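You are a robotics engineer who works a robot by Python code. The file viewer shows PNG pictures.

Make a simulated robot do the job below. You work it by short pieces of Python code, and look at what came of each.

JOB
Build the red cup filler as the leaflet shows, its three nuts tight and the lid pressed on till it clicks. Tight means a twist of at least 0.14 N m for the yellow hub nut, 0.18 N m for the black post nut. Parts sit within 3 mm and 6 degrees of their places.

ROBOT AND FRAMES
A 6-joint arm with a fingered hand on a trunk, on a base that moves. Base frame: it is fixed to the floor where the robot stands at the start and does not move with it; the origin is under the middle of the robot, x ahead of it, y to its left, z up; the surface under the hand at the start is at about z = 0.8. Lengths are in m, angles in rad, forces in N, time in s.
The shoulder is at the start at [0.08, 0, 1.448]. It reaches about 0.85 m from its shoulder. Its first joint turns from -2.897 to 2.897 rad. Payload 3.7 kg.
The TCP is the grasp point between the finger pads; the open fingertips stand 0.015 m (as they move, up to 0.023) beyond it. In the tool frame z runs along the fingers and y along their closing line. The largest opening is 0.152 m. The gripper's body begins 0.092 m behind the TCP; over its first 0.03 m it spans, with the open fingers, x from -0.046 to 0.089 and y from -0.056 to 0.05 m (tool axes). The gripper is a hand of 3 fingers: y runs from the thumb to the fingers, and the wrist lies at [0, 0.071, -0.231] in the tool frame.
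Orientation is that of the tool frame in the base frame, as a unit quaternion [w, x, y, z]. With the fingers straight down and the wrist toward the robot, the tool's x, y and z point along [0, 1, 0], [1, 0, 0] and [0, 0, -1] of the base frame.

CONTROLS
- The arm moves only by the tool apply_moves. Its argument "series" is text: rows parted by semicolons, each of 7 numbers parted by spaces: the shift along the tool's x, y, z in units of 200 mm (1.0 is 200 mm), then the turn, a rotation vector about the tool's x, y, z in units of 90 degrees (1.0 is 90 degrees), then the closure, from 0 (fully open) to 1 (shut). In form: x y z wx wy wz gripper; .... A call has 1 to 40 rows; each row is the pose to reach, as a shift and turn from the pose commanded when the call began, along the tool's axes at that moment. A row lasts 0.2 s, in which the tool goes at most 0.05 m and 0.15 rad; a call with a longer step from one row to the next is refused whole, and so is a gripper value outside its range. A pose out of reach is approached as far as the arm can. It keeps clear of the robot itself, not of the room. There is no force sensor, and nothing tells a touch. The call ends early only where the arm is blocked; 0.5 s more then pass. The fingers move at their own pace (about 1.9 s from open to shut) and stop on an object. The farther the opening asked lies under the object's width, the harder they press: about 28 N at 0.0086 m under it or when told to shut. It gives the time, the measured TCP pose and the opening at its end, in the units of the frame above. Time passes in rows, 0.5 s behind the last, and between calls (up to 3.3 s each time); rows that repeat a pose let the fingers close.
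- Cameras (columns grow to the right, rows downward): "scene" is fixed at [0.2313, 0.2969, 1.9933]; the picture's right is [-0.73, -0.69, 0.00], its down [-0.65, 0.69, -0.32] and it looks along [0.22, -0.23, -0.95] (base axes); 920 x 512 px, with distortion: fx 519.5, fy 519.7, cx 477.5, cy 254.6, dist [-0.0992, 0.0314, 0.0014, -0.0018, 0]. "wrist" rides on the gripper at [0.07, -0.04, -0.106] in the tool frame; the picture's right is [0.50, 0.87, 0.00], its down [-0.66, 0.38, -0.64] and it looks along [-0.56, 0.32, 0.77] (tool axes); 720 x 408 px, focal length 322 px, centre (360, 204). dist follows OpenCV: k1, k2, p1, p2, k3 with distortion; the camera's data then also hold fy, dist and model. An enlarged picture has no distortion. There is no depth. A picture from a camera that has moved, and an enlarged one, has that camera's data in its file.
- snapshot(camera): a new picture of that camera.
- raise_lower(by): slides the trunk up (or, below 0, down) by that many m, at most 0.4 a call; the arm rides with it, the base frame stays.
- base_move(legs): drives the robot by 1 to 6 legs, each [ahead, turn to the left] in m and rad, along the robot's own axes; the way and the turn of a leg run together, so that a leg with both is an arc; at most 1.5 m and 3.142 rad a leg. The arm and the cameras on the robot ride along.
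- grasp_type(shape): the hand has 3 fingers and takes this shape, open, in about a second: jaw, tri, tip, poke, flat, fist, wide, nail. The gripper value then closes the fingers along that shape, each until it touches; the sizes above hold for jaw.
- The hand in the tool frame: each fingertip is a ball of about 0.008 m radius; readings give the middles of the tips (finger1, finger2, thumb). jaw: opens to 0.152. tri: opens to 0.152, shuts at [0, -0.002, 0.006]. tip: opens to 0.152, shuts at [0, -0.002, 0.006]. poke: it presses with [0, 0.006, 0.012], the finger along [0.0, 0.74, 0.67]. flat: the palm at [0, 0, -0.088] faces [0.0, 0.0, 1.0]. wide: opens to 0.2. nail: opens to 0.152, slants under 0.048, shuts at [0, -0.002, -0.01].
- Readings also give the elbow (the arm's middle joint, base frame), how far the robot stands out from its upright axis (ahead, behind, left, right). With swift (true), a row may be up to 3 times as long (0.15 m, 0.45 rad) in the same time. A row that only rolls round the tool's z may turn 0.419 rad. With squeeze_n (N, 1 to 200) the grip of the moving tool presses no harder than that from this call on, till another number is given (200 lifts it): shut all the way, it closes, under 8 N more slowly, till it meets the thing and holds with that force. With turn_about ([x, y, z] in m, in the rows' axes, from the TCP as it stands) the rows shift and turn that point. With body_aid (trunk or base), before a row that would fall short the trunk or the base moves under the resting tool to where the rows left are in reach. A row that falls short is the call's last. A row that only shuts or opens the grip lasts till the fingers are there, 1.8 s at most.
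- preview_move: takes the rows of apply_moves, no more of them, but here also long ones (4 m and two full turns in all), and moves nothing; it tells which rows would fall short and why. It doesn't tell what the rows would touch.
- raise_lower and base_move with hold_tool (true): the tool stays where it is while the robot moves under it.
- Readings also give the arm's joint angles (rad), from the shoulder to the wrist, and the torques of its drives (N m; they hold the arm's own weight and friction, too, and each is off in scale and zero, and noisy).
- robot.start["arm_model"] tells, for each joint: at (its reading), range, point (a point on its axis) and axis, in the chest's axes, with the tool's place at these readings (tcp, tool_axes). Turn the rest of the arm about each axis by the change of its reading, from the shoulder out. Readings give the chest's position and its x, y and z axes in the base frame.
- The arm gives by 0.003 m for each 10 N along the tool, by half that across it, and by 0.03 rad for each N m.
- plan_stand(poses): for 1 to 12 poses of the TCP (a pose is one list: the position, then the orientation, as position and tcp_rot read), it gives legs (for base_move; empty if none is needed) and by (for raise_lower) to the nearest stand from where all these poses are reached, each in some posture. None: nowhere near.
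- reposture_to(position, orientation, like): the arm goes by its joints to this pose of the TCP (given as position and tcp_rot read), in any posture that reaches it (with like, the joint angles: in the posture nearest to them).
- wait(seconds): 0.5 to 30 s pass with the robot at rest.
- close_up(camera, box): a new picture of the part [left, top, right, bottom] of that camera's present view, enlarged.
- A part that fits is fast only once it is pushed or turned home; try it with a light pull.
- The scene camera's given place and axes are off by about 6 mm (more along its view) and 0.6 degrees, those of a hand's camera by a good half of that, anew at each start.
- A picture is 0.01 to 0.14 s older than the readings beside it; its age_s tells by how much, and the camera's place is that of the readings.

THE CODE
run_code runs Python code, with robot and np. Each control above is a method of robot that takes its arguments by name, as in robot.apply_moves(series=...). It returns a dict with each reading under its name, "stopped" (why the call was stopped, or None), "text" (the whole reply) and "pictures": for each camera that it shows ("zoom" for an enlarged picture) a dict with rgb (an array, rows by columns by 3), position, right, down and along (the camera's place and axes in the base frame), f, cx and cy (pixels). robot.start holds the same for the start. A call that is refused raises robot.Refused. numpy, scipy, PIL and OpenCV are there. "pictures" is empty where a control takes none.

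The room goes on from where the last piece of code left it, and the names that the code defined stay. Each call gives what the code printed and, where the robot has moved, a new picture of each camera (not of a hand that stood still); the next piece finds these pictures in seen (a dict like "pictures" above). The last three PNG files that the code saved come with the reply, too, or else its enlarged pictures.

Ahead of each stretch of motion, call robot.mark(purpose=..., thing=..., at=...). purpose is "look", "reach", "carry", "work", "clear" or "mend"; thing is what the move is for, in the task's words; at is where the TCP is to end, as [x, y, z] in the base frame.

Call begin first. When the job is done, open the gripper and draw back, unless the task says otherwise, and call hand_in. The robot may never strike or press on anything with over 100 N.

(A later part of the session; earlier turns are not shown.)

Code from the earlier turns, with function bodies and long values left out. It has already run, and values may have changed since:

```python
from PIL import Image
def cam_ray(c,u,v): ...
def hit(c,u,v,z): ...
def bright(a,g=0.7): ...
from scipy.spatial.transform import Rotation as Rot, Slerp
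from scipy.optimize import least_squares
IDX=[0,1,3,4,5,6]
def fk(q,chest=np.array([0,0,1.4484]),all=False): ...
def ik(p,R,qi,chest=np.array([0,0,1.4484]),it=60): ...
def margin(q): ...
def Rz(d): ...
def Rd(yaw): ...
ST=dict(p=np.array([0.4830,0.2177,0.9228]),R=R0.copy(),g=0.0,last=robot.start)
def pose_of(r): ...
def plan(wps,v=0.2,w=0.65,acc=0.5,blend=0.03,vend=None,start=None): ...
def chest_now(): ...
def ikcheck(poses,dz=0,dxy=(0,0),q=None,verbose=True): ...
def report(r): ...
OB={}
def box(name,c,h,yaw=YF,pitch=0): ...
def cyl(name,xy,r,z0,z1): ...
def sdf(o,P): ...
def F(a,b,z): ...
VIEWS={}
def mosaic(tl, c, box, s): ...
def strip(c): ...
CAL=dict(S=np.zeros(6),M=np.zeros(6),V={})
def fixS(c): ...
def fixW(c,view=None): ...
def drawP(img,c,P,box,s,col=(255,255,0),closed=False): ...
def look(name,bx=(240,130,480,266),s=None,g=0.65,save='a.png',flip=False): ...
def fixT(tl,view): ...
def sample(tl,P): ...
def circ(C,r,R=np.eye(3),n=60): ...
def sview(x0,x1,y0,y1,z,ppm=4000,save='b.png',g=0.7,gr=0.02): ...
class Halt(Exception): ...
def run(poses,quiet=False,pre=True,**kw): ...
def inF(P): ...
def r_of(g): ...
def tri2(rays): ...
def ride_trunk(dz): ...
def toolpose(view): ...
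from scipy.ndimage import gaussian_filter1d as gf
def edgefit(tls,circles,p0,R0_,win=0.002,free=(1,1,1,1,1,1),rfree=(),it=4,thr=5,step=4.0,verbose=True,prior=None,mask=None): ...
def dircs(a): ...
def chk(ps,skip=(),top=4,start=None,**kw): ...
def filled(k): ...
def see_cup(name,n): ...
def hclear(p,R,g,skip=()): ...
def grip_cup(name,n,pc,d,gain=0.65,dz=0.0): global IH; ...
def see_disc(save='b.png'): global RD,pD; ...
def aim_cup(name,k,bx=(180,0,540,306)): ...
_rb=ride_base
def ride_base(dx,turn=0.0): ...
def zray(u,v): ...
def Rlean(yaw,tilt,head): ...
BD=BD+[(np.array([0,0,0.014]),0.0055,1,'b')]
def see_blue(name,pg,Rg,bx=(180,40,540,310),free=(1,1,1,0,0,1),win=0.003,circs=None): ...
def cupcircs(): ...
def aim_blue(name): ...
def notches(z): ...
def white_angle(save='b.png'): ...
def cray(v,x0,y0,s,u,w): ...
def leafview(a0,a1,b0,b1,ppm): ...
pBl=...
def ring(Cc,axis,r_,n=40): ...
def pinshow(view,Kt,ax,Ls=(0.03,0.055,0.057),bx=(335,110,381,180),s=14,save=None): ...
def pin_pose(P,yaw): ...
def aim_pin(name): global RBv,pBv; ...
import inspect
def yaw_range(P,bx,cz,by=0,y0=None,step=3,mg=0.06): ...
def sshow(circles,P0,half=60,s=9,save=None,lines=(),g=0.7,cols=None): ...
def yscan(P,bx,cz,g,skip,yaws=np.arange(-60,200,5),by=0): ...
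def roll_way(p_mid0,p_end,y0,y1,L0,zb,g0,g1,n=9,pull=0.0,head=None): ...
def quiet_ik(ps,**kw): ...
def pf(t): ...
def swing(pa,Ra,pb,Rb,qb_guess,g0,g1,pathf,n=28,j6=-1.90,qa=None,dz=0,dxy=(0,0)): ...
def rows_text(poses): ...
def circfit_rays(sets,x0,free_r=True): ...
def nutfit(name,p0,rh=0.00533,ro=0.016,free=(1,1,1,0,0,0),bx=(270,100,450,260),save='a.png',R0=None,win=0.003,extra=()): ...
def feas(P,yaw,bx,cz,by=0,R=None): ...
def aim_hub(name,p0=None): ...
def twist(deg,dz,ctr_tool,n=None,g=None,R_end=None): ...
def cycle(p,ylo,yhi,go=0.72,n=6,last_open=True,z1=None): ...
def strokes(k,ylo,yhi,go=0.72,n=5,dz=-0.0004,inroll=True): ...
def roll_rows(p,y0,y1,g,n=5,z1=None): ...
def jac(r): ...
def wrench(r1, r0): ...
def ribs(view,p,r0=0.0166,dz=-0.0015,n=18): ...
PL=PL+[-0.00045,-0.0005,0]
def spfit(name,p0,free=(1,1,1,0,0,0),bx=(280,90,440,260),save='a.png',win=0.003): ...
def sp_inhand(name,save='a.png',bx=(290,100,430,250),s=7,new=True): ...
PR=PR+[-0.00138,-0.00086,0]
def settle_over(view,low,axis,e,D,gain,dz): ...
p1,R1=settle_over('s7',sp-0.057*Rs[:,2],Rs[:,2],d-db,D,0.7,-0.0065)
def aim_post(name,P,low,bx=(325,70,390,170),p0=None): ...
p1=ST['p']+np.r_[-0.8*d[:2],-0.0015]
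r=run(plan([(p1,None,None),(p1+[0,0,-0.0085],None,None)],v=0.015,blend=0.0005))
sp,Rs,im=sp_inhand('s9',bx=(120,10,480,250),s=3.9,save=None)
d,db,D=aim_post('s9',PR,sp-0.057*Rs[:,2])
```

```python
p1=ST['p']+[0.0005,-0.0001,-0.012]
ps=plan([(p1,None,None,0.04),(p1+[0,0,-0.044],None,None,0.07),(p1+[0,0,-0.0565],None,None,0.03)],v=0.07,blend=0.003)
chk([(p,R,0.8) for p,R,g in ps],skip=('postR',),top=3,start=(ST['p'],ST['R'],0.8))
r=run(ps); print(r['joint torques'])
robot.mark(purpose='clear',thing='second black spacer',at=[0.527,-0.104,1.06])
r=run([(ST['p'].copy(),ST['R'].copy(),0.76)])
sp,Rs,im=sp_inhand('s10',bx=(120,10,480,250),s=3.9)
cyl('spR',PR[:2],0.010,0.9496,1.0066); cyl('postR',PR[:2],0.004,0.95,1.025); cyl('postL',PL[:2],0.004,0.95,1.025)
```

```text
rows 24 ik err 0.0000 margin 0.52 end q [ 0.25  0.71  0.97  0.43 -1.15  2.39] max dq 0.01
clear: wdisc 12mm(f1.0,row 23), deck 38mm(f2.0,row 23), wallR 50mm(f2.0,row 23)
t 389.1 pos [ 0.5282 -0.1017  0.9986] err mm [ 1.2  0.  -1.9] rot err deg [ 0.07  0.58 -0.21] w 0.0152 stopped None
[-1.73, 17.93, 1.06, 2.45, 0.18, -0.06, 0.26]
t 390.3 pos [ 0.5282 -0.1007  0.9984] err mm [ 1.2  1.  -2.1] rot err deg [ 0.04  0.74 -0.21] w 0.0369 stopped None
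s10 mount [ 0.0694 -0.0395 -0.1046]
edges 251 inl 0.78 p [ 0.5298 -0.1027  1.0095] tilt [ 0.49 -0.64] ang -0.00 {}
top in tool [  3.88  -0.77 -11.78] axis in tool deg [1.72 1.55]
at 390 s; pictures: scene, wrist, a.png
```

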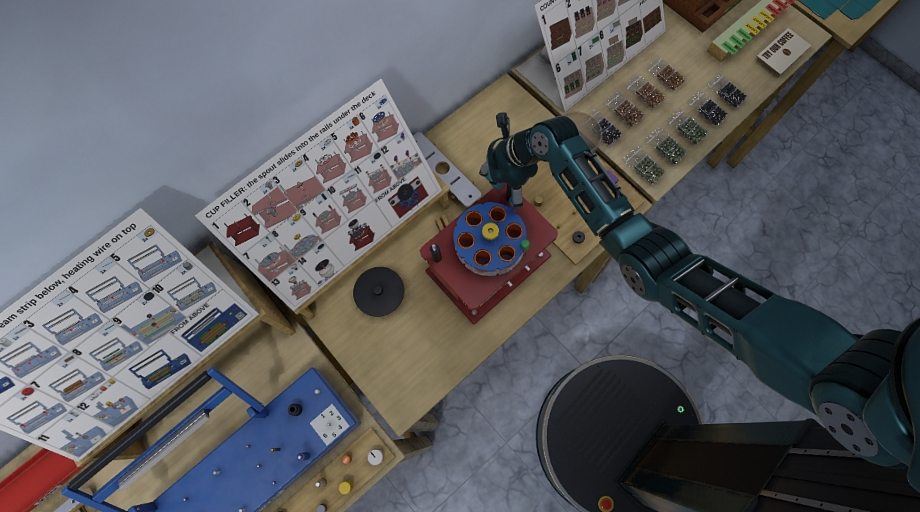

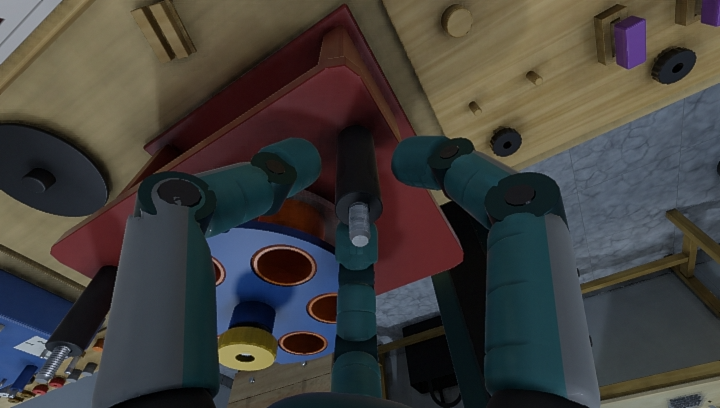

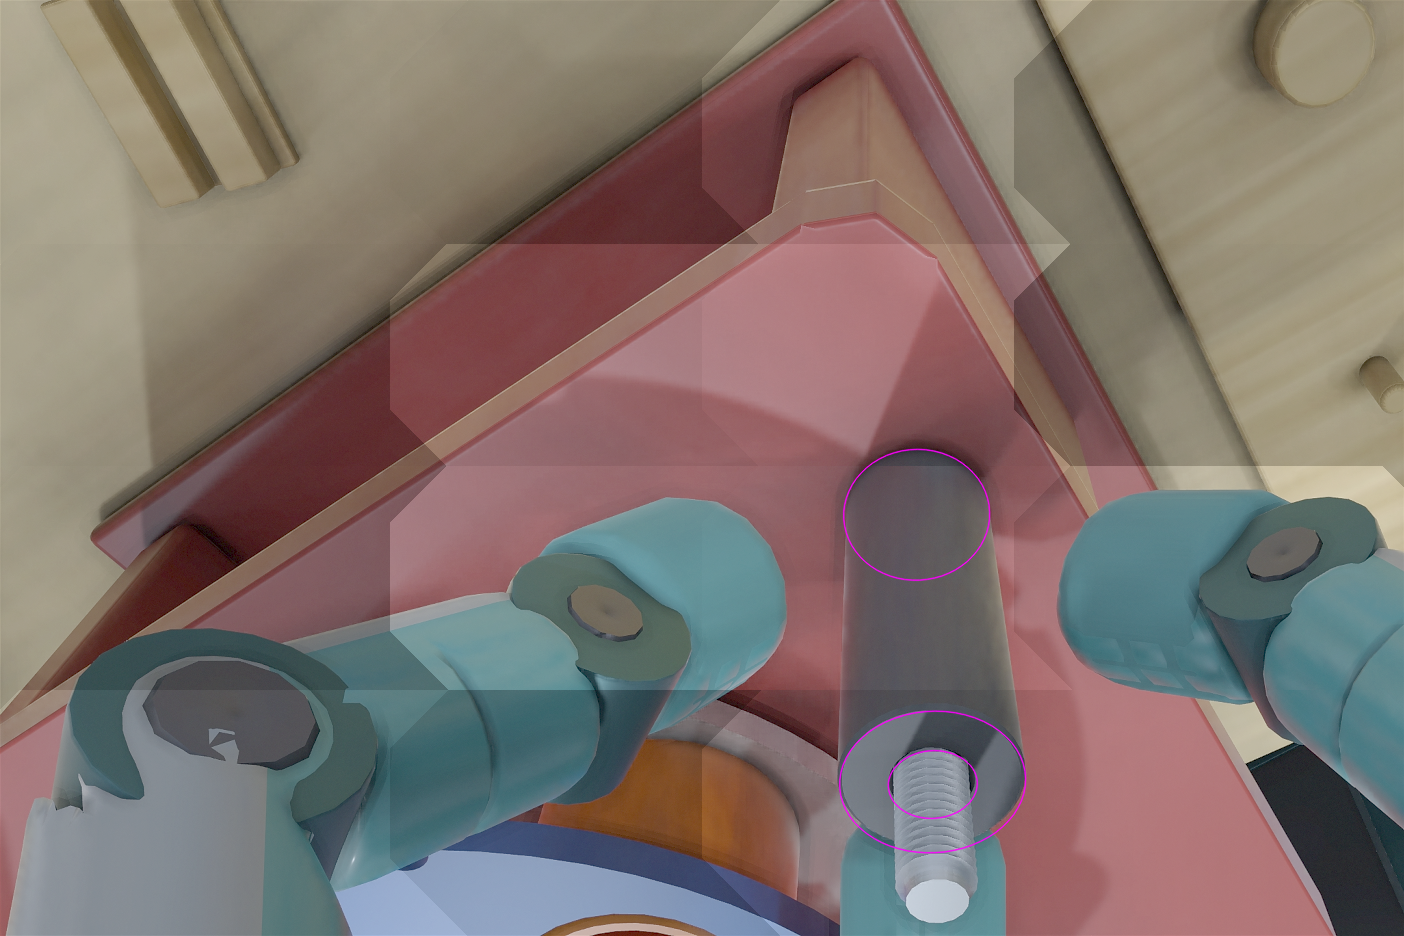

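```python
for n in ('h1','c4o','c4w','c5o','c3o','b0','b1','b2','b3','p0','p2','y0'): print(n,VIEWS[n]['bx'],VIEWS[n]['pose'][0].round(3),round(np.degrees(np.arctan2(VIEWS[n]['pose'][1][1,1],VIEWS[n]['pose'][1][0,1]))))
TSb,img=sview(0.60,0.90,-0.16,0.02,0.822,ppm=4000,save='a.png',gr=0)
ims=[bright(VIEWS[n]['c']['rgb'],0.65) for n in ('c4o','c4w','c5o','b0','b1','p0')]
Image.fromarray(np.vstack([np.hstack(ims[i:i+2]) for i in (0,2,4)])).save('b.png')
V=VIEWS['y0']; Image.fromarray(bright(mosaic(V['tl'],V['c'],(0,0,260,150),5.4),0.6)).save('c.png')
```

```text
h1 (0, 0, 720, 408) [ 0.544 -0.353  1.057] 108
c4o (0, 0, 720, 408) [ 0.679 -0.352  0.975] 108
c4w (0, 0, 720, 408) [ 0.677 -0.363  0.834] 108
c5o (0, 0, 720, 408) [ 0.754 -0.339  0.9  ] 100
c3o (120, 0, 600, 272) [0.584 0.342 0.909] 141
b0 (200, 0, 520, 204) [ 0.72  -0.236  0.987] 110
b1 (180, 40, 540, 310) [ 0.73  -0.238  0.822] 110
b2 (180, 40, 540, 310) [ 0.73  -0.238  0.819] 110
b3 (180, 40, 540, 310) [ 0.715 -0.215  1.02 ] 118
p0 (240, 60, 480, 250) [ 0.592 -0.194  0.881] 112
p2 (240, 60, 480, 250) [ 0.593 -0.199  0.942] 112
y0 (0, 0, 720, 408) [ 0.603 -0.233  1.02 ] -138
at 390 s; pictures: a.png, b.png, c.png
```

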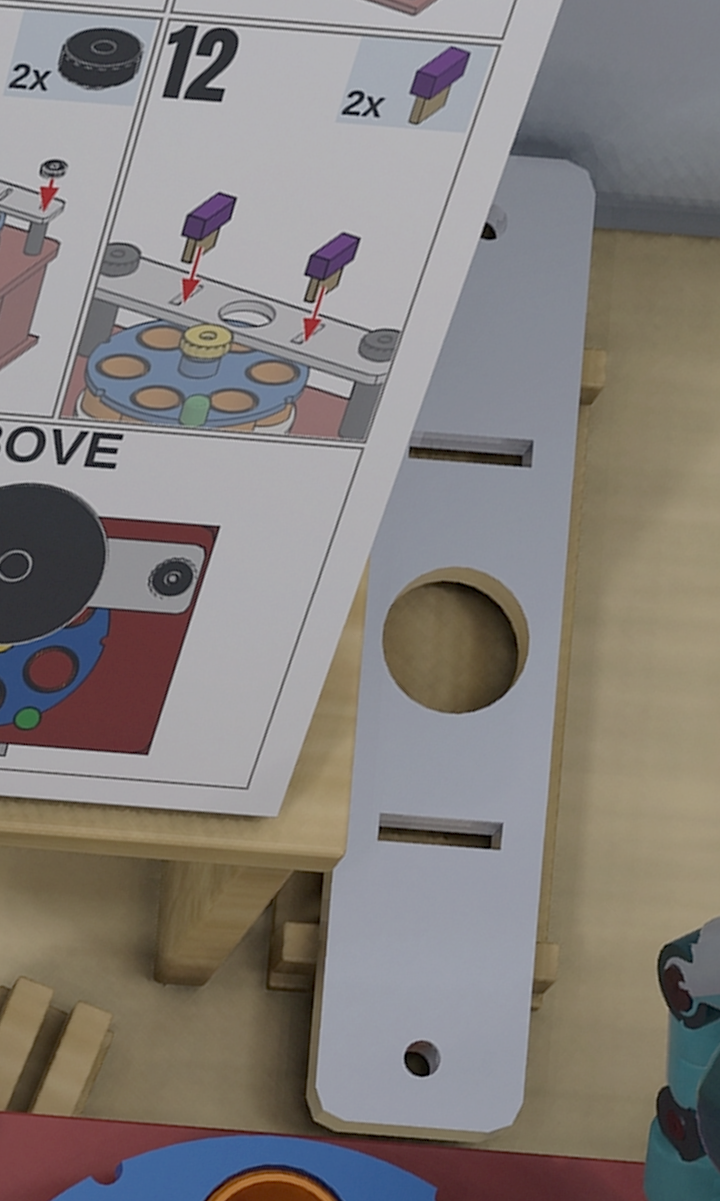

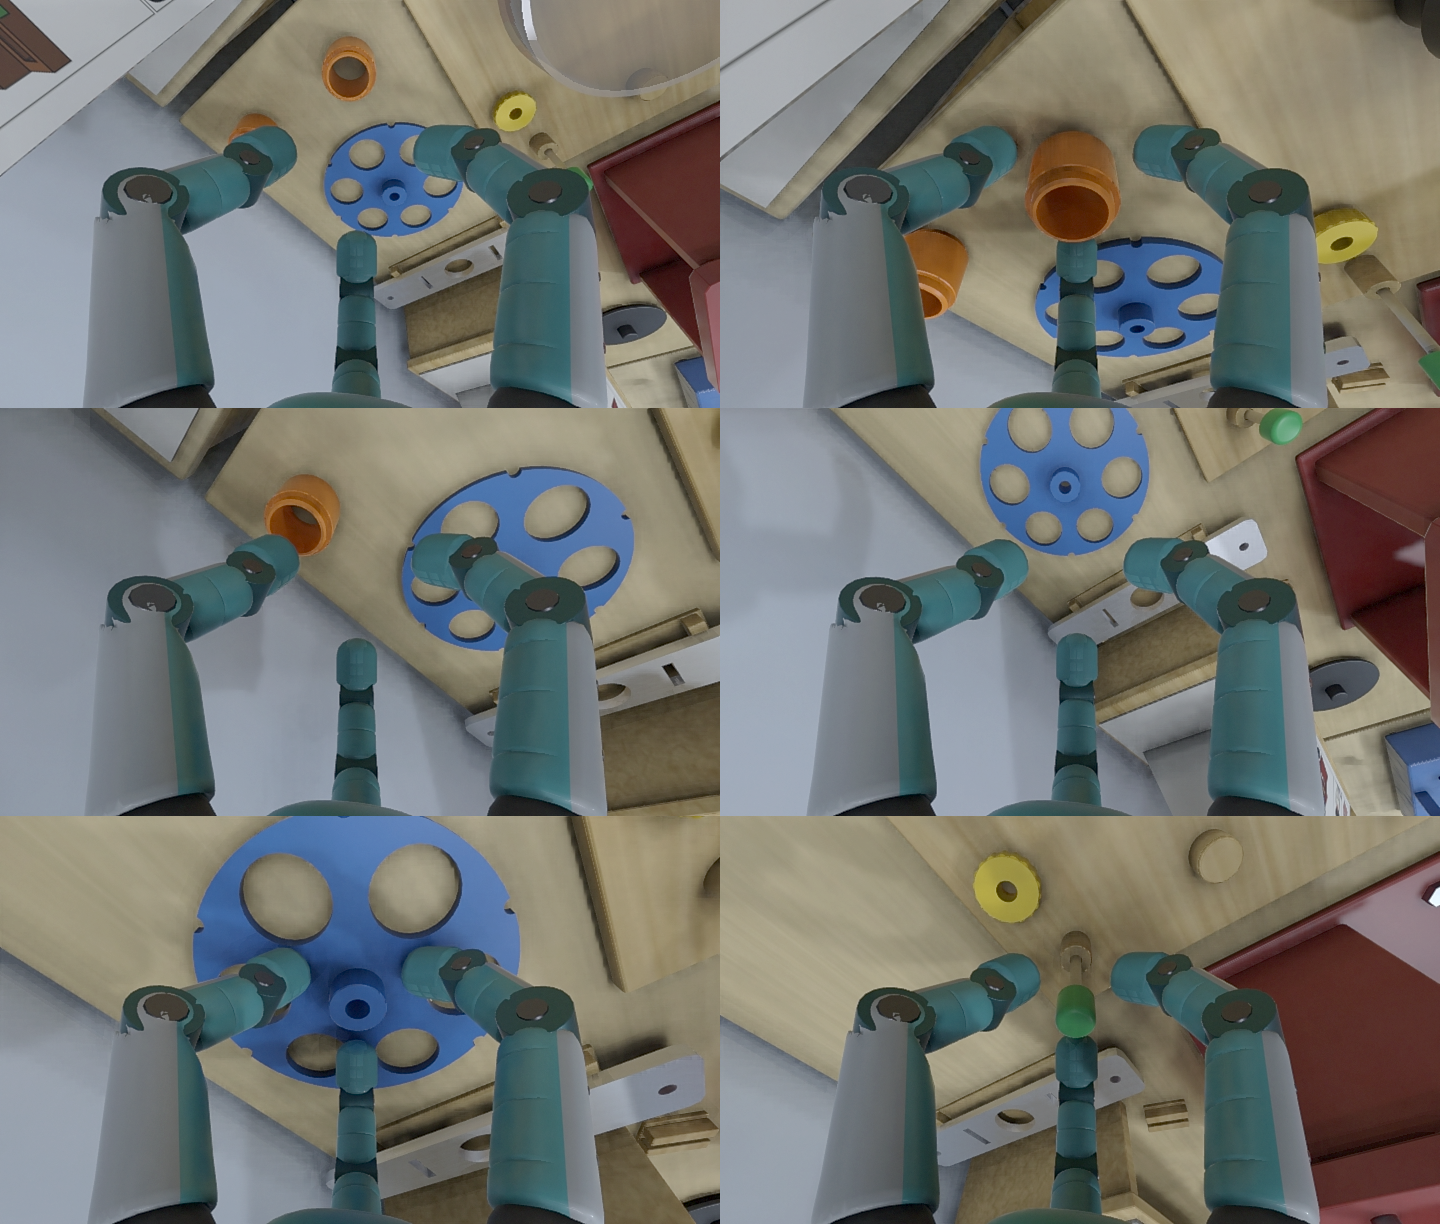

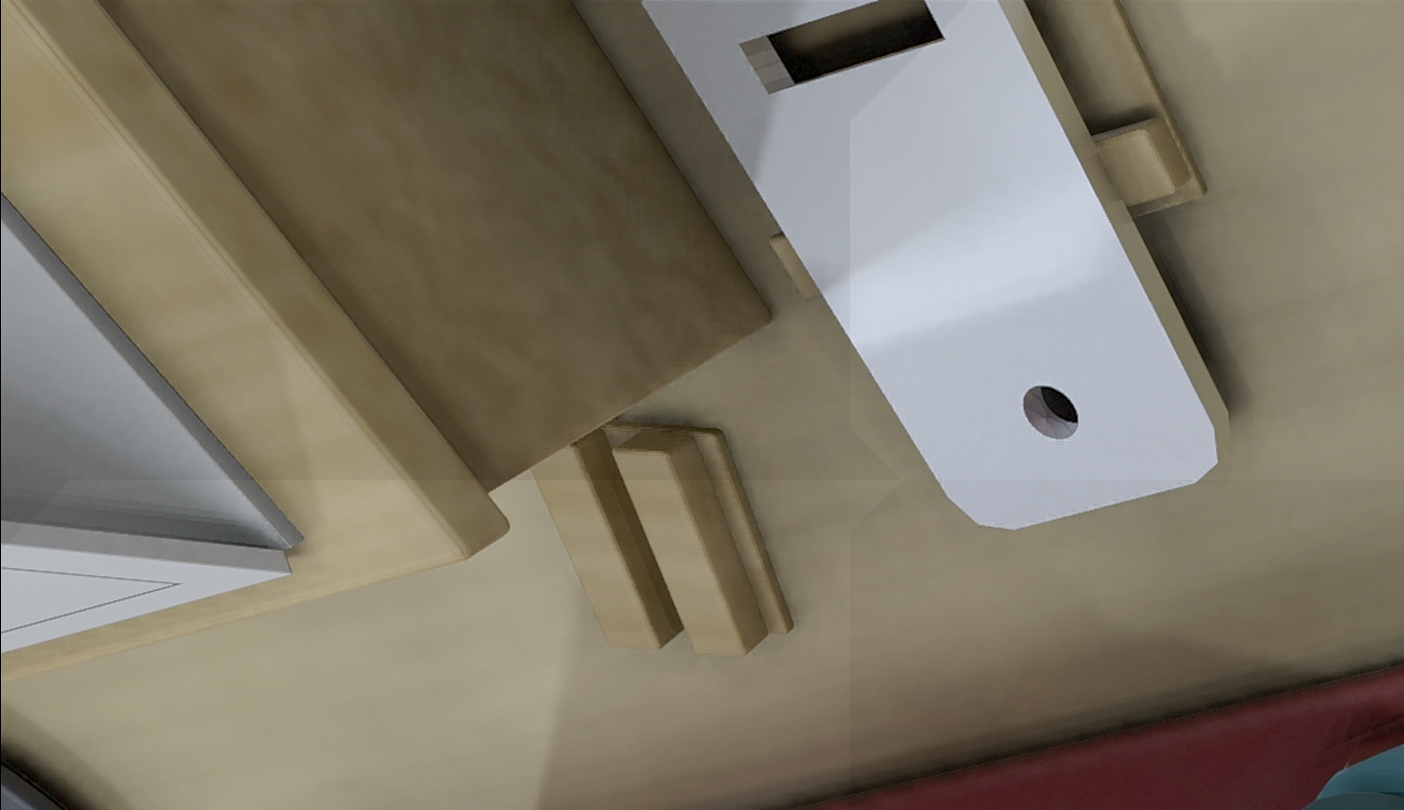

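```python
cY=fixW(VIEWS['y0']['c'],'y0'); cSs=fixS(strip(TSb[0]))
def yray(u_,v_): return cY,cam_ray(cY,u_/5.4,v_/5.4)
def sr(u_,v_):
    P=np.array([0.90-v_/4000,0.02-u_/4000,0.822]); d=P-cSs['position']; return cSs,d/np.linalg.norm(d)
def yh(u_,v_,z): return hit(cY,u_/5.4,v_/5.4,z)
for nm,a,b in (('end hole',(1051,412),(422,1058)),('slot corner L near',(768,94),(378,839)),('slot corner R near',(945,39),(500,849)),('panel foot front right',(773,320),(203,984)),('shelf top corner',(467,558),(343,855)),('leaflet foot',(290,573),(279,815)),('bar right end near top',(1178,192),(555,968))):
    P,e=tri2([yray(*a),sr(*b)]); print(nm,P.round(4),'F',np.round(inF(P),4),e.round(1))
for nm,pts,z in (('panel foot line',[(773,320),(575,0)],0.7993),('plate left',[(948,497),(642,0)],0.822),('plate right',[(1213,425),(998,0)],0.822),('plate end',[(1015,529),(1195,483)],0.822),('shelf top end',[(467,558),(0,0)],0.900),('base right',[(1207,193),(1120,0)],0.802),('bar',[(1178,192),(1148,125),(770,240),(806,296)],0.814)):
    print(nm,[np.round(inF(yh(*p_,z)),4) for p_ in pts])
```

```text
end hole [ 0.6352 -0.0856  0.8221] F [ 155.81  -79.05 -127.53] [0.3 0.3]
slot corner L near [ 0.6896 -0.0746  0.8223] F [ 209.18  -63.75 -127.29] [0.5 0.5]
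slot corner R near [ 0.6872 -0.1051  0.8222] F [ 209.17  -94.39 -127.4 ] [0.5 0.5]
panel foot front right [ 0.661  -0.0367  0.8011] F [ 177.64  -28.27 -148.52] [0.6 0.6]
shelf top corner [ 0.6563 -0.0425  0.8985] F [173.47 -34.41 -51.15] [0.4 0.4]
leaflet foot [ 0.6629 -0.0255  0.9055] F [178.71 -16.92 -44.1 ] [0.4 0.4]
bar right end near top [ 0.6587 -0.1221  0.8149] F [ 182.12 -113.6  -134.66] [2. 2.]
panel foot line [array([ 176.94,  -27.41, -150.3 ]), array([ 226.72,  -28.76, -150.3 ])]
plate left [array([ 146.71,  -53.28, -127.6 ]), array([ 223.87,  -53.81, -127.6 ])]
plate right [array([ 146.94, -105.04, -127.6 ]), array([ 211.3 , -105.24, -127.6 ])]
plate end [array([ 138.72,  -61.45, -127.6 ]), array([ 138.55,  -96.92, -127.6 ])]
shelf top end [array([173.45, -36.14, -49.6 ]), array([239.65, -35.35, -49.6 ])]
base right [array([ 177.57, -113.89, -147.6 ]), array([ 206.15, -114.5 , -147.6 ])]
bar [array([ 180.39, -114.44, -135.6 ]), array([ 190.3 , -114.78, -135.6 ]), array([ 189.9 ,  -45.23, -135.6 ]), array([ 180.88,  -45.36, -135.6 ])]
at 390 s; pictures: none, as the robot has not moved
```

```python
YF=-4.6
BC=(PL+PR)/2; print(BC)
ex,ey=dircs(YF),dircs(YF+90)
Tp=BC-0.0125*ex
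for bx in (-0.10,-0.095,-0.09,-0.085,-0.08,-0.075,-0.07,-0.06):
    o_=[]
    for z in (1.016,1.03,1.045):
        ok,q=feas((Tp[0],Tp[1],z),295.4,bx,1.476); e=np.linalg.norm(fk(q,np.array([bx,0,1.476]))[0]-[Tp[0],Tp[1],z])
        o_.append('J4 %.2f J6 %.2f e %.0f'%(q[3],q[5],e*1000))
    print(bx,o_)
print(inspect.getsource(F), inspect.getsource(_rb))
box('legR',F(0.275,-0.0215,0)*[1,1,0]+[0,0,0.844],(0.098,0.007,0.045),yaw=YF)
print(inF(OB['shelf'][1]),OB['shelf'][2],inF(OB['leaflet'][1]))
```

```text
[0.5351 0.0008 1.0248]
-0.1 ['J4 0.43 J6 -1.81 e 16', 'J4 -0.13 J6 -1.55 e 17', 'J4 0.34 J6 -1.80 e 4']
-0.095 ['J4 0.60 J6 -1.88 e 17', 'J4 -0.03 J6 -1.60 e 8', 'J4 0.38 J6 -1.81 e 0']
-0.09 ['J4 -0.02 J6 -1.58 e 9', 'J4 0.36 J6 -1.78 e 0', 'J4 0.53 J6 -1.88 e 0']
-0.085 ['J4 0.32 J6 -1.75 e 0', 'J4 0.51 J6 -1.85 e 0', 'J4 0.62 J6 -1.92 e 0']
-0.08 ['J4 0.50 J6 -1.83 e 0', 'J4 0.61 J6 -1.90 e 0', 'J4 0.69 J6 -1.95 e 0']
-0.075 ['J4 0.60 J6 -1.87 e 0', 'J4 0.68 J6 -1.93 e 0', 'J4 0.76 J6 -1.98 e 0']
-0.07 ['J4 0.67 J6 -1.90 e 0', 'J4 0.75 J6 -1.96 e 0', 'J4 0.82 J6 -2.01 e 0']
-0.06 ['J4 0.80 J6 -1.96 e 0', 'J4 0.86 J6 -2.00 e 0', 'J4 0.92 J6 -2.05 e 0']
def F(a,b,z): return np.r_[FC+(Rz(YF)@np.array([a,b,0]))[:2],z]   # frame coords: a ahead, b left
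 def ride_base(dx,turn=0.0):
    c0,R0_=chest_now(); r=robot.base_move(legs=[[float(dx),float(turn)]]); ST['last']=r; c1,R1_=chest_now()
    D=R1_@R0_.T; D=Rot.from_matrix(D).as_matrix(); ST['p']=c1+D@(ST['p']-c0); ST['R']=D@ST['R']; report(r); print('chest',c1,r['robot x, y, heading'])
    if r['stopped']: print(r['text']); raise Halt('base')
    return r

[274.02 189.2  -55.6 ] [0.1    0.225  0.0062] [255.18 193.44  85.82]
at 390 s; pictures: none, as the robot has not moved
```

```python
def ikb(P,R,base,cz=1.476):
    c=np.array([base[0],base[1],cz]); Rc=Rz(base[2]); p=Rc.T@(np.array(P)-c); Rr=Rc.T@R
    az=np.arctan2(p[1],p[0]-0.08); yaw=np.arctan2(Rr[1,1],Rr[0,1]); rel=(yaw-az+np.pi)%(2*np.pi)-np.pi; s=np.sign(rel)
    q,e=ik(p,Rr,[-az,0.4,0,1.2,-0.5*s,-1.4,-rel-0.2*s],chest=np.zeros(3),it=40)
    return q,e
def show_ik(nm,P,R,base,cz=1.476):
    q,e=ikb(P,R,base,cz); _,_,J,_=fk(q,np.zeros(3),True); J=J@Rz(base[2]).T+[base[0],base[1],cz]
    A=np.array([J[2]+(J[4]-J[2])*t for t in np.linspace(0,1,12)])
    w=min((sdf(o_,A).min()-0.055,n) for n,o_ in OB.items())
    print(nm,q[IDX].round(2),'e %.1f margin %.2f forearm %.0f %s'%(e*1000,margin(q),w[0]*1000,w[1]))
H0=F(0.2608,-0.0793,0.822)
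Pd=H0-0.058*dircs(238+180)+[0,0,0.0045]; Pg=F(0.2608,-0.089,0.824)
for base in ((0.20,0,25),(0.215,0,25),(0.23,0,25)):
    print(base)
    show_ik(' drag0',Pd,Rd(238),base); show_ik(' drag1',Pd-0.033*ey,Rd(238),base); show_ik(' grip',Pg,Rd(205.4),base); show_ik(' lift',F(0.24,-0.13,1.05),Rd(210),base); show_ik(' above',Pd+[0,-0.02,0.17],Rd(238),base)
for L in (0.28,0.29,0.30,0.31,0.32,0.33):
    b=(0.215-L*np.cos(np.radians(25)),-L*np.sin(np.radians(25)),25); print(L,np.round(b,3))
    for z in (1.016,1.05): show_ik('  ',(Tp[0],Tp[1],z),Rd(295.4),b)
print(hclear(Pd,Rd(238),0.34,skip=('bridge',)),'|',hclear(Pd-0.033*ey,Rd(238),0.34,skip=('bridge',)),'|',hclear(Pg,Rd(205.4),0.34,skip=('bridge',)),'|',hclear(Pg+[0,0,0.022],Rd(205.4),0.34,skip=('bridge',)), r_of(0.34))
```

```text
(0.2, 0, 25)
 drag0 [ 0.97  0.65  0.43  0.73 -1.18  1.27] e 23.2 margin 0.39 forearm 74 postR
 drag1 [ 1.03  0.68  0.4   0.7  -1.21  1.24] e 36.4 margin 0.37 forearm 87 postR
 grip [ 0.83  0.66  0.32  0.87 -0.67  1.68] e 0.0 margin 0.29 forearm 66 postR
 lift [ 0.94  0.48  1.58  0.59 -1.64  2.28] e 0.0 margin 0.37 forearm 124 ynut
 above [ 1.01  0.56  1.22  0.71 -1.74  1.7 ] e 0.0 margin 0.26 forearm 130 wall
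(0.215, 0, 25)
 drag0 [ 0.99  0.56  0.61  0.72 -1.25  1.32] e 10.3 margin 0.57 forearm 64 postR
 drag1 [ 1.05  0.66  0.41  0.71 -1.22  1.22] e 25.9 margin 0.38 forearm 87 postR
 grip [ 0.85  0.52  0.61  0.76 -0.78  1.83] e 0.0 margin 0.57 forearm 53 postR
 lift [ 0.96  0.44  1.64  0.59 -1.67  2.28] e 0.0 margin 0.34 forearm 116 ynut
 above [ 1.03  0.52  1.3   0.72 -1.78  1.71] e 0.0 margin 0.23 forearm 125 postR
(0.23, 0, 25)
 drag0 [ 1.01  0.67  0.32  0.78 -1.14  1.16] e 0.0 margin 0.28 forearm 83 postR
 drag1 [ 1.07  0.63  0.45  0.72 -1.24  1.2 ] e 14.8 margin 0.42 forearm 85 postR
 grip [ 0.86  0.44  0.75  0.72 -0.84  1.88] e 0.0 margin 0.72 forearm 46 postR
 lift [ 0.98  0.41  1.7   0.6  -1.7   2.28] e 0.0 margin 0.31 forearm 109 ynut
 above [ 1.05  0.48  1.37  0.72 -1.81  1.71] e 0.0 margin 0.19 forearm 118 postR
0.28 [-0.039 -0.118 25.   ]
   [ 0.39  0.74  0.96  0.68 -1.93  1.34] e 0.0 margin 0.08 forearm 170 postR
   [ 0.39  0.75  1.08  0.72 -2.02  1.43] e 0.0 margin -0.01 forearm 198 pin
0.29 [-0.048 -0.123 25.   ]
   [ 0.39  0.78  0.88  0.68 -1.89  1.32] e 0.0 margin 0.12 forearm 171 postR
   [ 0.39  0.78  1.    0.71 -1.99  1.41] e 0.0 margin 0.02 forearm 200 postR
0.3 [-0.057 -0.127 25.   ]
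   [ 0.38  0.83  0.78  0.67 -1.85  1.29] e 0.0 margin 0.16 forearm 171 postR
   [ 0.38  0.82  0.92  0.7  -1.95  1.38] e 0.0 margin 0.06 forearm 202 postR
0.31 [-0.066 -0.131 25.   ]
   [ 0.37  0.89  0.66  0.66 -1.79  1.26] e 0.0 margin 0.21 forearm 171 postR
   [ 0.37  0.87  0.82  0.69 -1.91  1.36] e 0.0 margin 0.10 forearm 203 postR
0.32 [-0.075 -0.135 25.   ]
   [ 0.37  0.97  0.49  0.65 -1.72  1.21] e 0.0 margin 0.29 forearm 171 postR
   [ 0.37  0.92  0.71  0.67 -1.86  1.32] e 0.0 margin 0.15 forearm 205 postR
0.33 [-0.084 -0.139 25.   ]
   [ 0.36  1.19 -0.02  0.64 -1.48  1.04] e 4.1 margin -0.05 forearm 173 postR
   [ 0.36  0.99  0.56  0.66 -1.79  1.28] e 0.0 margin 0.21 forearm 205 postR
bstick/f1.0 12.3 table/f0.0 13.8 tray/f1.0 18.0 | tray/f1.0 12.0 table/f0.0 13.8 pinh/f1.1 35.2 | bstick/f1.0 8.9 bstick2/f2.0 11.2 table/f0.0 11.3 | shelf/f1.2 8.1 legR/f2.2 16.2 bstick/f1.0 22.9 0.058062857142857145
at 390 s; pictures: none, as the robot has not moved
```

```python
base=(0.225,0.004,25)
for cz in (1.43,1.415):
    show_ik(' drag0',Pd,Rd(238),base,cz); show_ik(' drag1',Pd-0.033*ey,Rd(238),base,cz); show_ik(' grip',Pg,Rd(205.4),base,cz); show_ik(' lift',F(0.24,-0.13,0.99),Rd(210),base,cz)
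c0,Rc0=chest_now(); h0=np.degrees(np.arctan2(Rc0[1,0],Rc0[0,0])); print(c0,h0)
Pa=Pd+[-0.005,-0.012,0]; Pa[2]=1.01
rel_p=Rz(-25)@(Pa-[0.225,0.004,0]); P0=Rz(h0)@rel_p+[c0[0],c0[1],0]; y0_=238-25+h0; print(P0,y0_)
way=plan([(ST['p']+[0,0,0.06],None,0.76,0.12),(np.array([0.42,-0.25,1.055]),Rd(208),0.5),(P0,Rd(y0_),0.34)],v=0.22,blend=0.04)
chk(way,top=5)
for t in np.linspace(0,1,6): print('drive',hclear(P0+t*0.336*dircs(h0),Rd(y0_),0.34))
for a in np.linspace(h0,25,5): print('turn',hclear(Rz(a)@rel_p+[0.225,0.004,0],Rd(213+a),0.34))
```

```text
drag0 [ 1.01  0.51  0.83  0.71 -1.41  1.41] e 0.0 margin 0.60 forearm 36 postR
 drag1 [ 1.07  0.6   0.66  0.71 -1.39  1.32] e 0.0 margin 0.62 forearm 57 postR
 grip [ 0.86  0.39  1.04  0.61 -1.02  2.05] e 0.0 margin 0.95 forearm 21 postR
 lift [ 0.98  0.41  1.64  0.6  -1.65  2.25] e 0.0 margin 0.36 forearm 66 pin
 drag0 [ 1.01  0.49  0.93  0.7  -1.47  1.46] e 0.0 margin 0.54 forearm 25 postR
 drag1 [ 1.07  0.57  0.79  0.7  -1.46  1.38] e 0.0 margin 0.55 forearm 41 postR
 grip [ 0.86  0.37  1.12  0.59 -1.08  2.1 ] e 0.0 margin 0.91 forearm 12 postR
 lift [ 0.98  0.43  1.67  0.6  -1.69  2.27] e 0.0 margin 0.32 forearm 55 pin
[-0.1119 -0.0018  1.4757] 0.36668798242515677
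[ 0.2569 -0.3466  1.01  ] 213.36668798242516
rows 42 ik err 0.0000 margin 0.16 end q [ 1.04  0.48  1.42  0.73 -1.85  1.76] max dq 0.03
clear: spR 3mm(f0.0,row 0), postR 9mm(f0.0,row 0), wdisc 13mm(f1.0,row 0), deck 41mm(f2.0,row 0), ynut 52mm(f1.2,row 0)
drive br2/f2.0 161.8 br1/f2.0 162.3 hopper/f2.0 172.1
drive hopper/f2.0 113.2 br1/f2.0 137.4 br2/f2.0 138.5
drive hopper/f2.0 68.8 hcone1/f2.0 106.3 hcone2/f2.0 121.9
drive hopper/f2.0 60.8 hcone1/f2.0 98.8 hcone2/f2.0 110.8
drive hopper/f2.0 60.8 hcone1/f2.0 98.8 hcone2/f2.0 111.4
drive hopper/f1.0 60.8 hcone1/f1.0 98.8 hcone2/f1.0 110.8
turn hopper/f1.0 60.8 hcone1/f1.0 98.8 hcone2/f1.0 110.8
turn hopper/f1.0 62.8 hcone1/f1.0 101.3 hcone2/f1.0 115.9
turn hopper/f1.0 86.6 wall/cam 87.5 hcone1/f1.0 120.5
turn wall/cam 64.9 deck/f1.0 99.8 leaflet/f2.2 112.0
turn wall/cam 48.9 leaflet/f2.2 55.9 deck/f1.0 91.6
at 390 s; pictures: none, as the robot has not moved
```

```python
robot.mark(purpose='reach',thing='grey bridge plate',at=[float(v) for v in Pd])
r=run(way)
def ride_legs(legs):
    c0,R0_=chest_now(); r=robot.base_move(legs=[[float(a),float(b)] for a,b in legs]); e0=pose_of(ST['last'])[0]-ST['p']; ST['last']=r; c1,R1_=chest_now()
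    D=Rot.from_matrix(R1_@R0_.T).as_matrix(); ST['p']=c1+D@(ST['p']-c0); ST['R']=D@ST['R']; e1=pose_of(r)[0]-ST['p']; ST['p']=ST['p']+0.5*(e1-D@e0)
    report(r); print('chest',c1,r['robot x, y, heading'])
    if r['stopped']: print(r['text']); raise Halt('base')
    return r
r=ride_legs([(0.336,0),(0,np.radians(25-h0))])
img=look('g0',(0,0,720,408),s=2,save='a.png'); CAL['V']['g0']=np.zeros(6)
```

```text
t 393.4 pos [ 0.2572 -0.3473  1.0088] err mm [ 0.3 -0.7 -1.2] rot err deg [0.11 0.2  0.07] w 0.1 stopped None
t 397.0 pos [ 0.697  -0.1661  1.0092] err mm [ 0.5  0.2 -0.5] rot err deg [-0.09  0.16  0.06] w 0.1001 stopped None
chest [ 0.2198 -0.0011  1.4746] [0.218, 0.0018, 0.423]
g0 mount [ 0.0696 -0.0408 -0.1047]
at 397 s; pictures: scene, wrist, a.png
```

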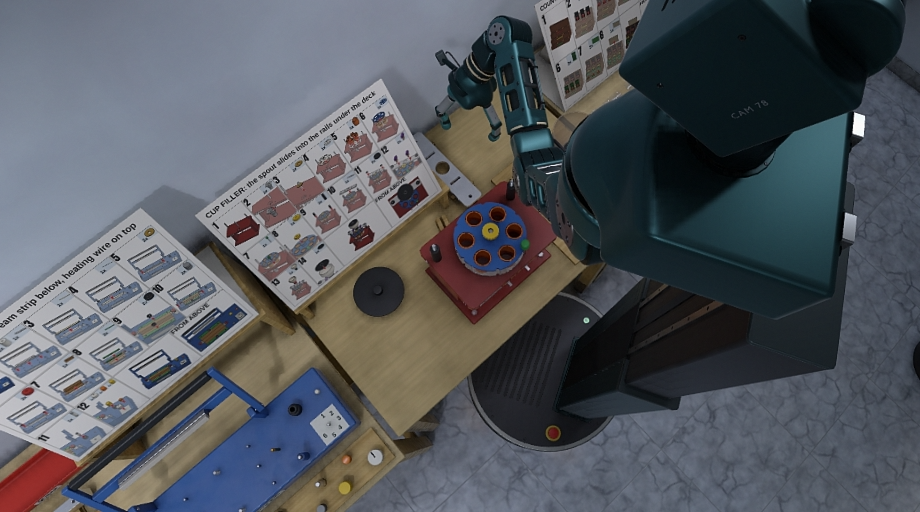

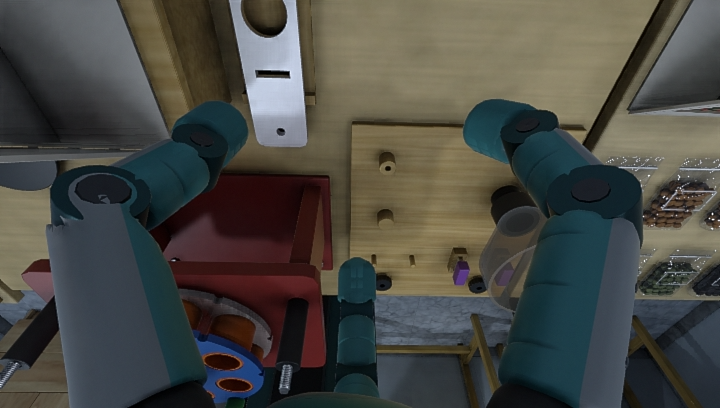

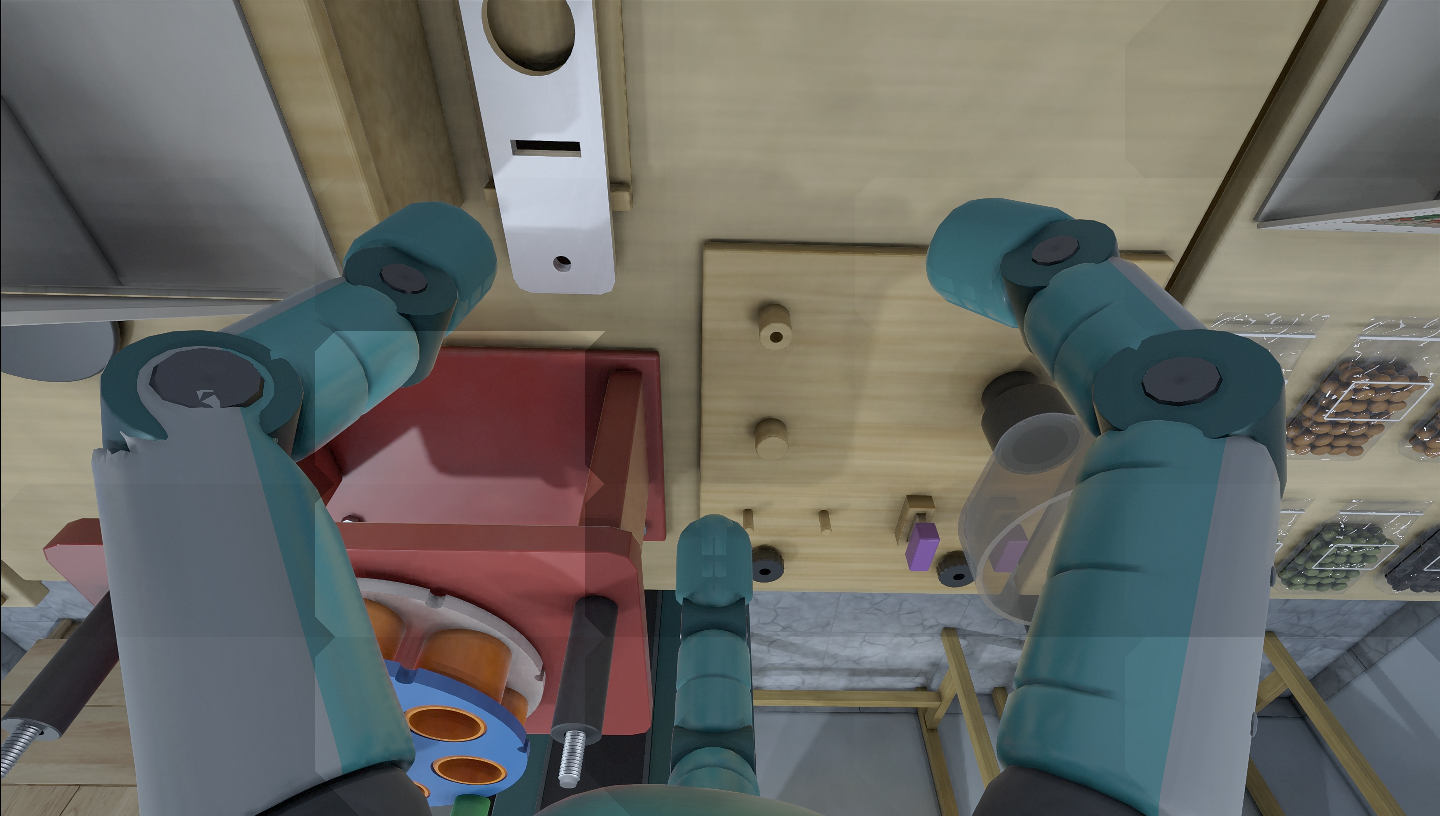

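```python
def shapefit(tls,feats,p0,R0_,win=0.002,free=(1,1,1,1,1,1),it=6,thr=4,verbose=True,gfree=(),mask=None,prior=None):
    """feats: ('c',centre,r,group[,angles]) or ('l',a,b,group) flat in the part's xy; groups in gfree get a fitted outward offset"""
    p=np.array(p0,float);R=R0_.copy(); free=np.array(free,bool); dr={g:0.0 for g in gfree}
    Q=[];N=[];G=[];K=[]
    for f_ in feats:
        if f_[0]=='c':
            a=np.radians(f_[4] if len(f_)>4 else np.arange(0,360,max(2.0,np.degrees(0.0007/f_[2])))); D=np.stack([np.cos(a),np.sin(a),0*a],1)
            Q.append(np.array(f_[1])+D*f_[2]); N.append(D); K+=[1/f_[2]]*len(a); G+=[f_[3]]*len(a)
        else:
            a,b=np.array(f_[1],float),np.array(f_[2],float); L=np.linalg.norm(b-a); n=max(5,int(L/0.001)); t=(b-a)/L
            Q.append(a+np.linspace(0,L,n)[:,None]*t); N.append(np.tile([t[1],-t[0],0],(n,1))); K+=[0]*n; G+=[f_[3]]*n
    Q=np.vstack(Q);N=np.vstack(N);K=np.array(K); gi=np.array([list(gfree).index(g) if g in gfree else -1 for g in G]); G=np.array(G)
    for k in range(it):
        w=max(win*0.55**k,0.0004); s=np.linspace(-w,w,41); O=[];Dv=[];I_=[]
        off=np.r_[[dr[g] for g in gfree],0][gi]
        for tl in tls:
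            o=tl[0]['position']; P=p+(Q[:,None,:]+N[:,None,:]*(off[:,None]+s)[:,:,None])@R.T
            I,ok=sample(tl,P); I=255*(I/255)**0.6; sg=max(1.0,0.00015/(s[1]-s[0])); m=np.linalg.norm(gf(I,sg,axis=1,order=1)*sg*2.5,axis=2)
            j=m.argmax(1); ok=ok&(m.max(1)>thr)&(j>0)&(j<40)
            if mask is not None: ok&=mask(I)
            i=np.where(ok)[0]; d=P[i,j[i]]-o; Dv.append(d/np.linalg.norm(d,axis=1)[:,None]); O.append(np.tile(o,(len(i),1))); I_.append(i)
        O=np.vstack(O);Dv=np.vstack(Dv);I_=np.concatenate(I_)
        def pose(x):
            y=np.zeros(6); y[free]=x[:free.sum()]; return p+y[:3],Rot.from_rotvec(y[3:]).as_matrix()@R
        def res(x):
            pp_,RR=pose(x); o=(O-pp_)@RR; d=Dv@RR; t=(Q[I_,2]-o[:,2])/d[:,2]; h=o+d*t[:,None]-Q[I_]
            e=(h*N[I_]).sum(1); e=e+0.5*K[I_]*((h*h).sum(1)-e*e)-np.r_[x[free.sum():],0][gi[I_]]
            return np.r_[e/0.0001,prior(pp_,RR) if prior else []]
        sol=least_squares(res,np.r_[np.zeros(free.sum()),[dr[g] for g in gfree]],loss='cauchy',f_scale=max(1.2,w/0.0004),x_scale=np.r_[np.array([.001]*3+[.02]*3)[free],[.001]*len(gfree)])
        p,R=pose(sol.x); dr={g:sol.x[free.sum()+i] for i,g in enumerate(gfree)}
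    if verbose: print('edges',len(I_),'inl %.2f'%(np.abs(sol.fun)<2).mean(),'p',p.round(5),'tilt',np.degrees(R[:2,2]).round(2),'ang %.2f'%np.degrees(np.arctan2(R[1,0],R[0,0])),{g:round(float(v)*1000,2) for g,v in dr.items()})
    return p,R
def showf(view,feats,p,R,im=None,col=(255,0,255),save='a.png'):
    V=VIEWS[view]; im=V['img'].copy() if im is None else im; c=fixW(V['c'],view)
    for f_ in feats:
        P=circ(np.array(f_[1],float),f_[2]) if f_[0]=='c' else np.linspace(f_[1],f_[2],8)
        Pw=p+P@R.T
        if ((Pw-c['position'])@c['along']).min()>0.02: drawP(im,c,Pw,V['bx'],V['s'],col)
    if save: Image.fromarray(im).save(save)
    return im
def bridge_model(w=0.026,L=0.1225,sx=0.048,sw=0.0035,sl=0.0155,rc=0.018,rh=0.0045):
    f=[('c',(0,0,0),rc,'c'),('c',(-0.105,0,0),rh,'h'),('c',(0.105,0,0),rh,'h'),('l',(-0.11,-w,0),(0.11,-w,0),'w'),('l',(0.11,w,0),(-0.11,w,0),'w'),('l',(-L,0.016,0),(-L,-0.016,0),'e'),('l',(L,-0.016,0),(L,0.016,0),'e')]
    for s_ in (-1,1):
        x0,x1=s_*sx-sw,s_*sx+sw
        f+=[('l',(x1,-sl+0.001,0),(x1,sl-0.001,0),'so' if s_>0 else 'si'),('l',(x0,sl-0.001,0),(x0,-sl+0.001,0),'si' if s_>0 else 'so'),('l',(x0+0.001,-sl,0),(x1-0.001,-sl,0),'sl'),('l',(x1-0.001,sl,0),(x0+0.001,sl,0),'sl')]
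    return f
BM=bridge_model()
tl=fixT(VIEWS['g0']['tl'],'g0')
pb,Rb=shapefit([tl],BM[:2],H0,Rz(YF),win=0.003,free=(1,1,0,0,0,1))
pb,Rb=shapefit([tl],BM,pb,Rb,win=0.0012,free=(1,1,1,0,0,1),gfree=('c','h','w','e','so','si','sl'))
pb_s,Rb_s=shapefit([fixT(TSb,'S')],BM,H0,Rz(YF),win=0.0012,free=(1,1,0,0,0,1),gfree=('c','h','w','e','so','si','sl'))
V=VIEWS['g0']; bx=(200,0,360,160); im=bright(mosaic(V['tl'],V['c'],bx,7),0.7); VIEWS['tmp']=dict(V,bx=bx,s=7,img=im); CAL['V']['tmp']=np.zeros(6); showf('tmp',BM,pb,Rb); print(H0)
```

```text
edges 146 inl 0.63 p [ 0.739 -0.093  0.822] tilt [0. 0.] ang -4.72 {}
edges 482 inl 1.00 p [ 0.7392 -0.0929  0.8214] tilt [0. 0.] ang -4.72 {'c': 0.34, 'h': -0.0, 'w': 0.03, 'e': -0.55, 'so': -0.11, 'si': -0.11, 'sl': -0.12}
edges 709 inl 0.99 p [ 0.7398 -0.0938  0.822 ] tilt [0. 0.] ang -4.58 {'c': 0.34, 'h': -0.01, 'w': 0.03, 'e': -0.53, 'so': -0.11, 'si': -0.07, 'sl': -0.09}
[ 0.7397 -0.0945  0.822 ]
at 397 s; pictures: a.png
```

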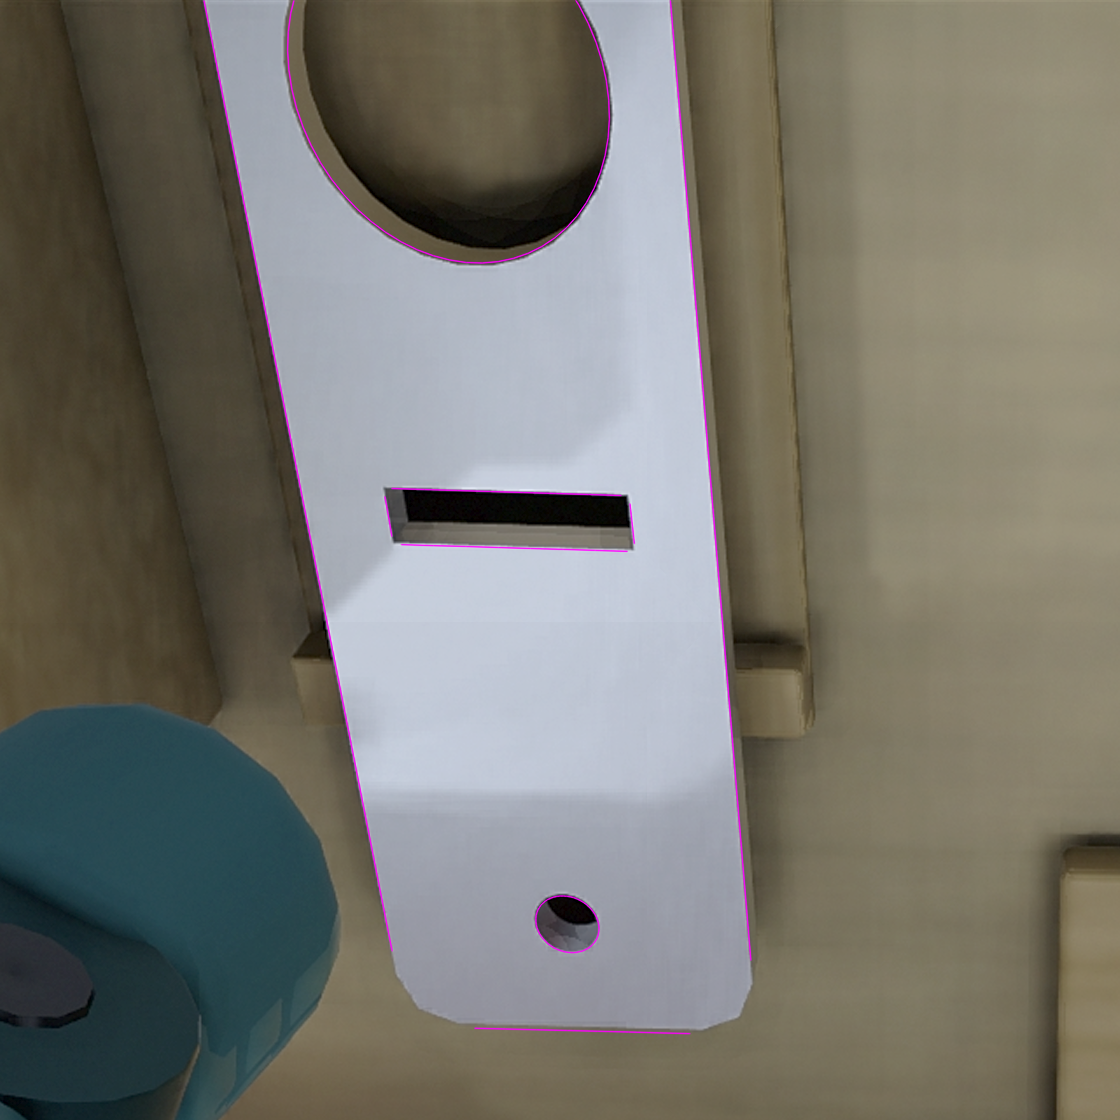

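```python
BM=bridge_model(w=0.026,L=0.122,sw=0.0034,sl=0.0154,rc=0.01835)
pt,Rt_=toolpose('g0'); H=pb+(ST['p']-pt); print(H,ST['p']-pt)
r=ride_trunk(-0.042)
Pd=np.r_[(H-0.058*dircs(58)-0.002*ey)[:2],0.8275]
ps=plan([(Pd+[0,-0.002,0.06],Rd(238),None),(Pd+[0,0,0.025],None,None,0.1),(Pd,None,None,0.04)],v=0.15,blend=0.02)
qs=chk(ps,skip=('bridge',),top=6)
ps2=plan([(Pd-0.031*ey,None,None)],v=0.04,start=ps[-1]); ikcheck(ps2,q=qs[-1])
```

```text
[ 0.7395 -0.0942  0.8222] [ 0.0003 -0.0013  0.0008]
t 398.1 pos [ 0.6983 -0.1656  0.9673] err mm [ 1.8  0.7 -0.1] rot err deg [-0.09  0.16 -0.08] w 0.1001 stopped None
chest [0.2208 0.     1.4323]
rows 27 ik err 0.0000 margin 0.17 end q [ 0.98  0.52  0.81  0.71 -1.39  1.41] max dq 0.04
clear: bstick 14mm(f1.0,row 26), table 15mm(f0.0,row 26), tray 17mm(f1.0,row 26), shelf 26mm(f2.2,row 22), legR 33mm(f2.2,row 24), postR 39mm(forearm,row 26)
rows 5 ik err 0.0000 margin 0.62 end q [ 1.04  0.6   0.66  0.71 -1.37  1.32] max dq 0.04
at 398 s; pictures: scene, wrist
```

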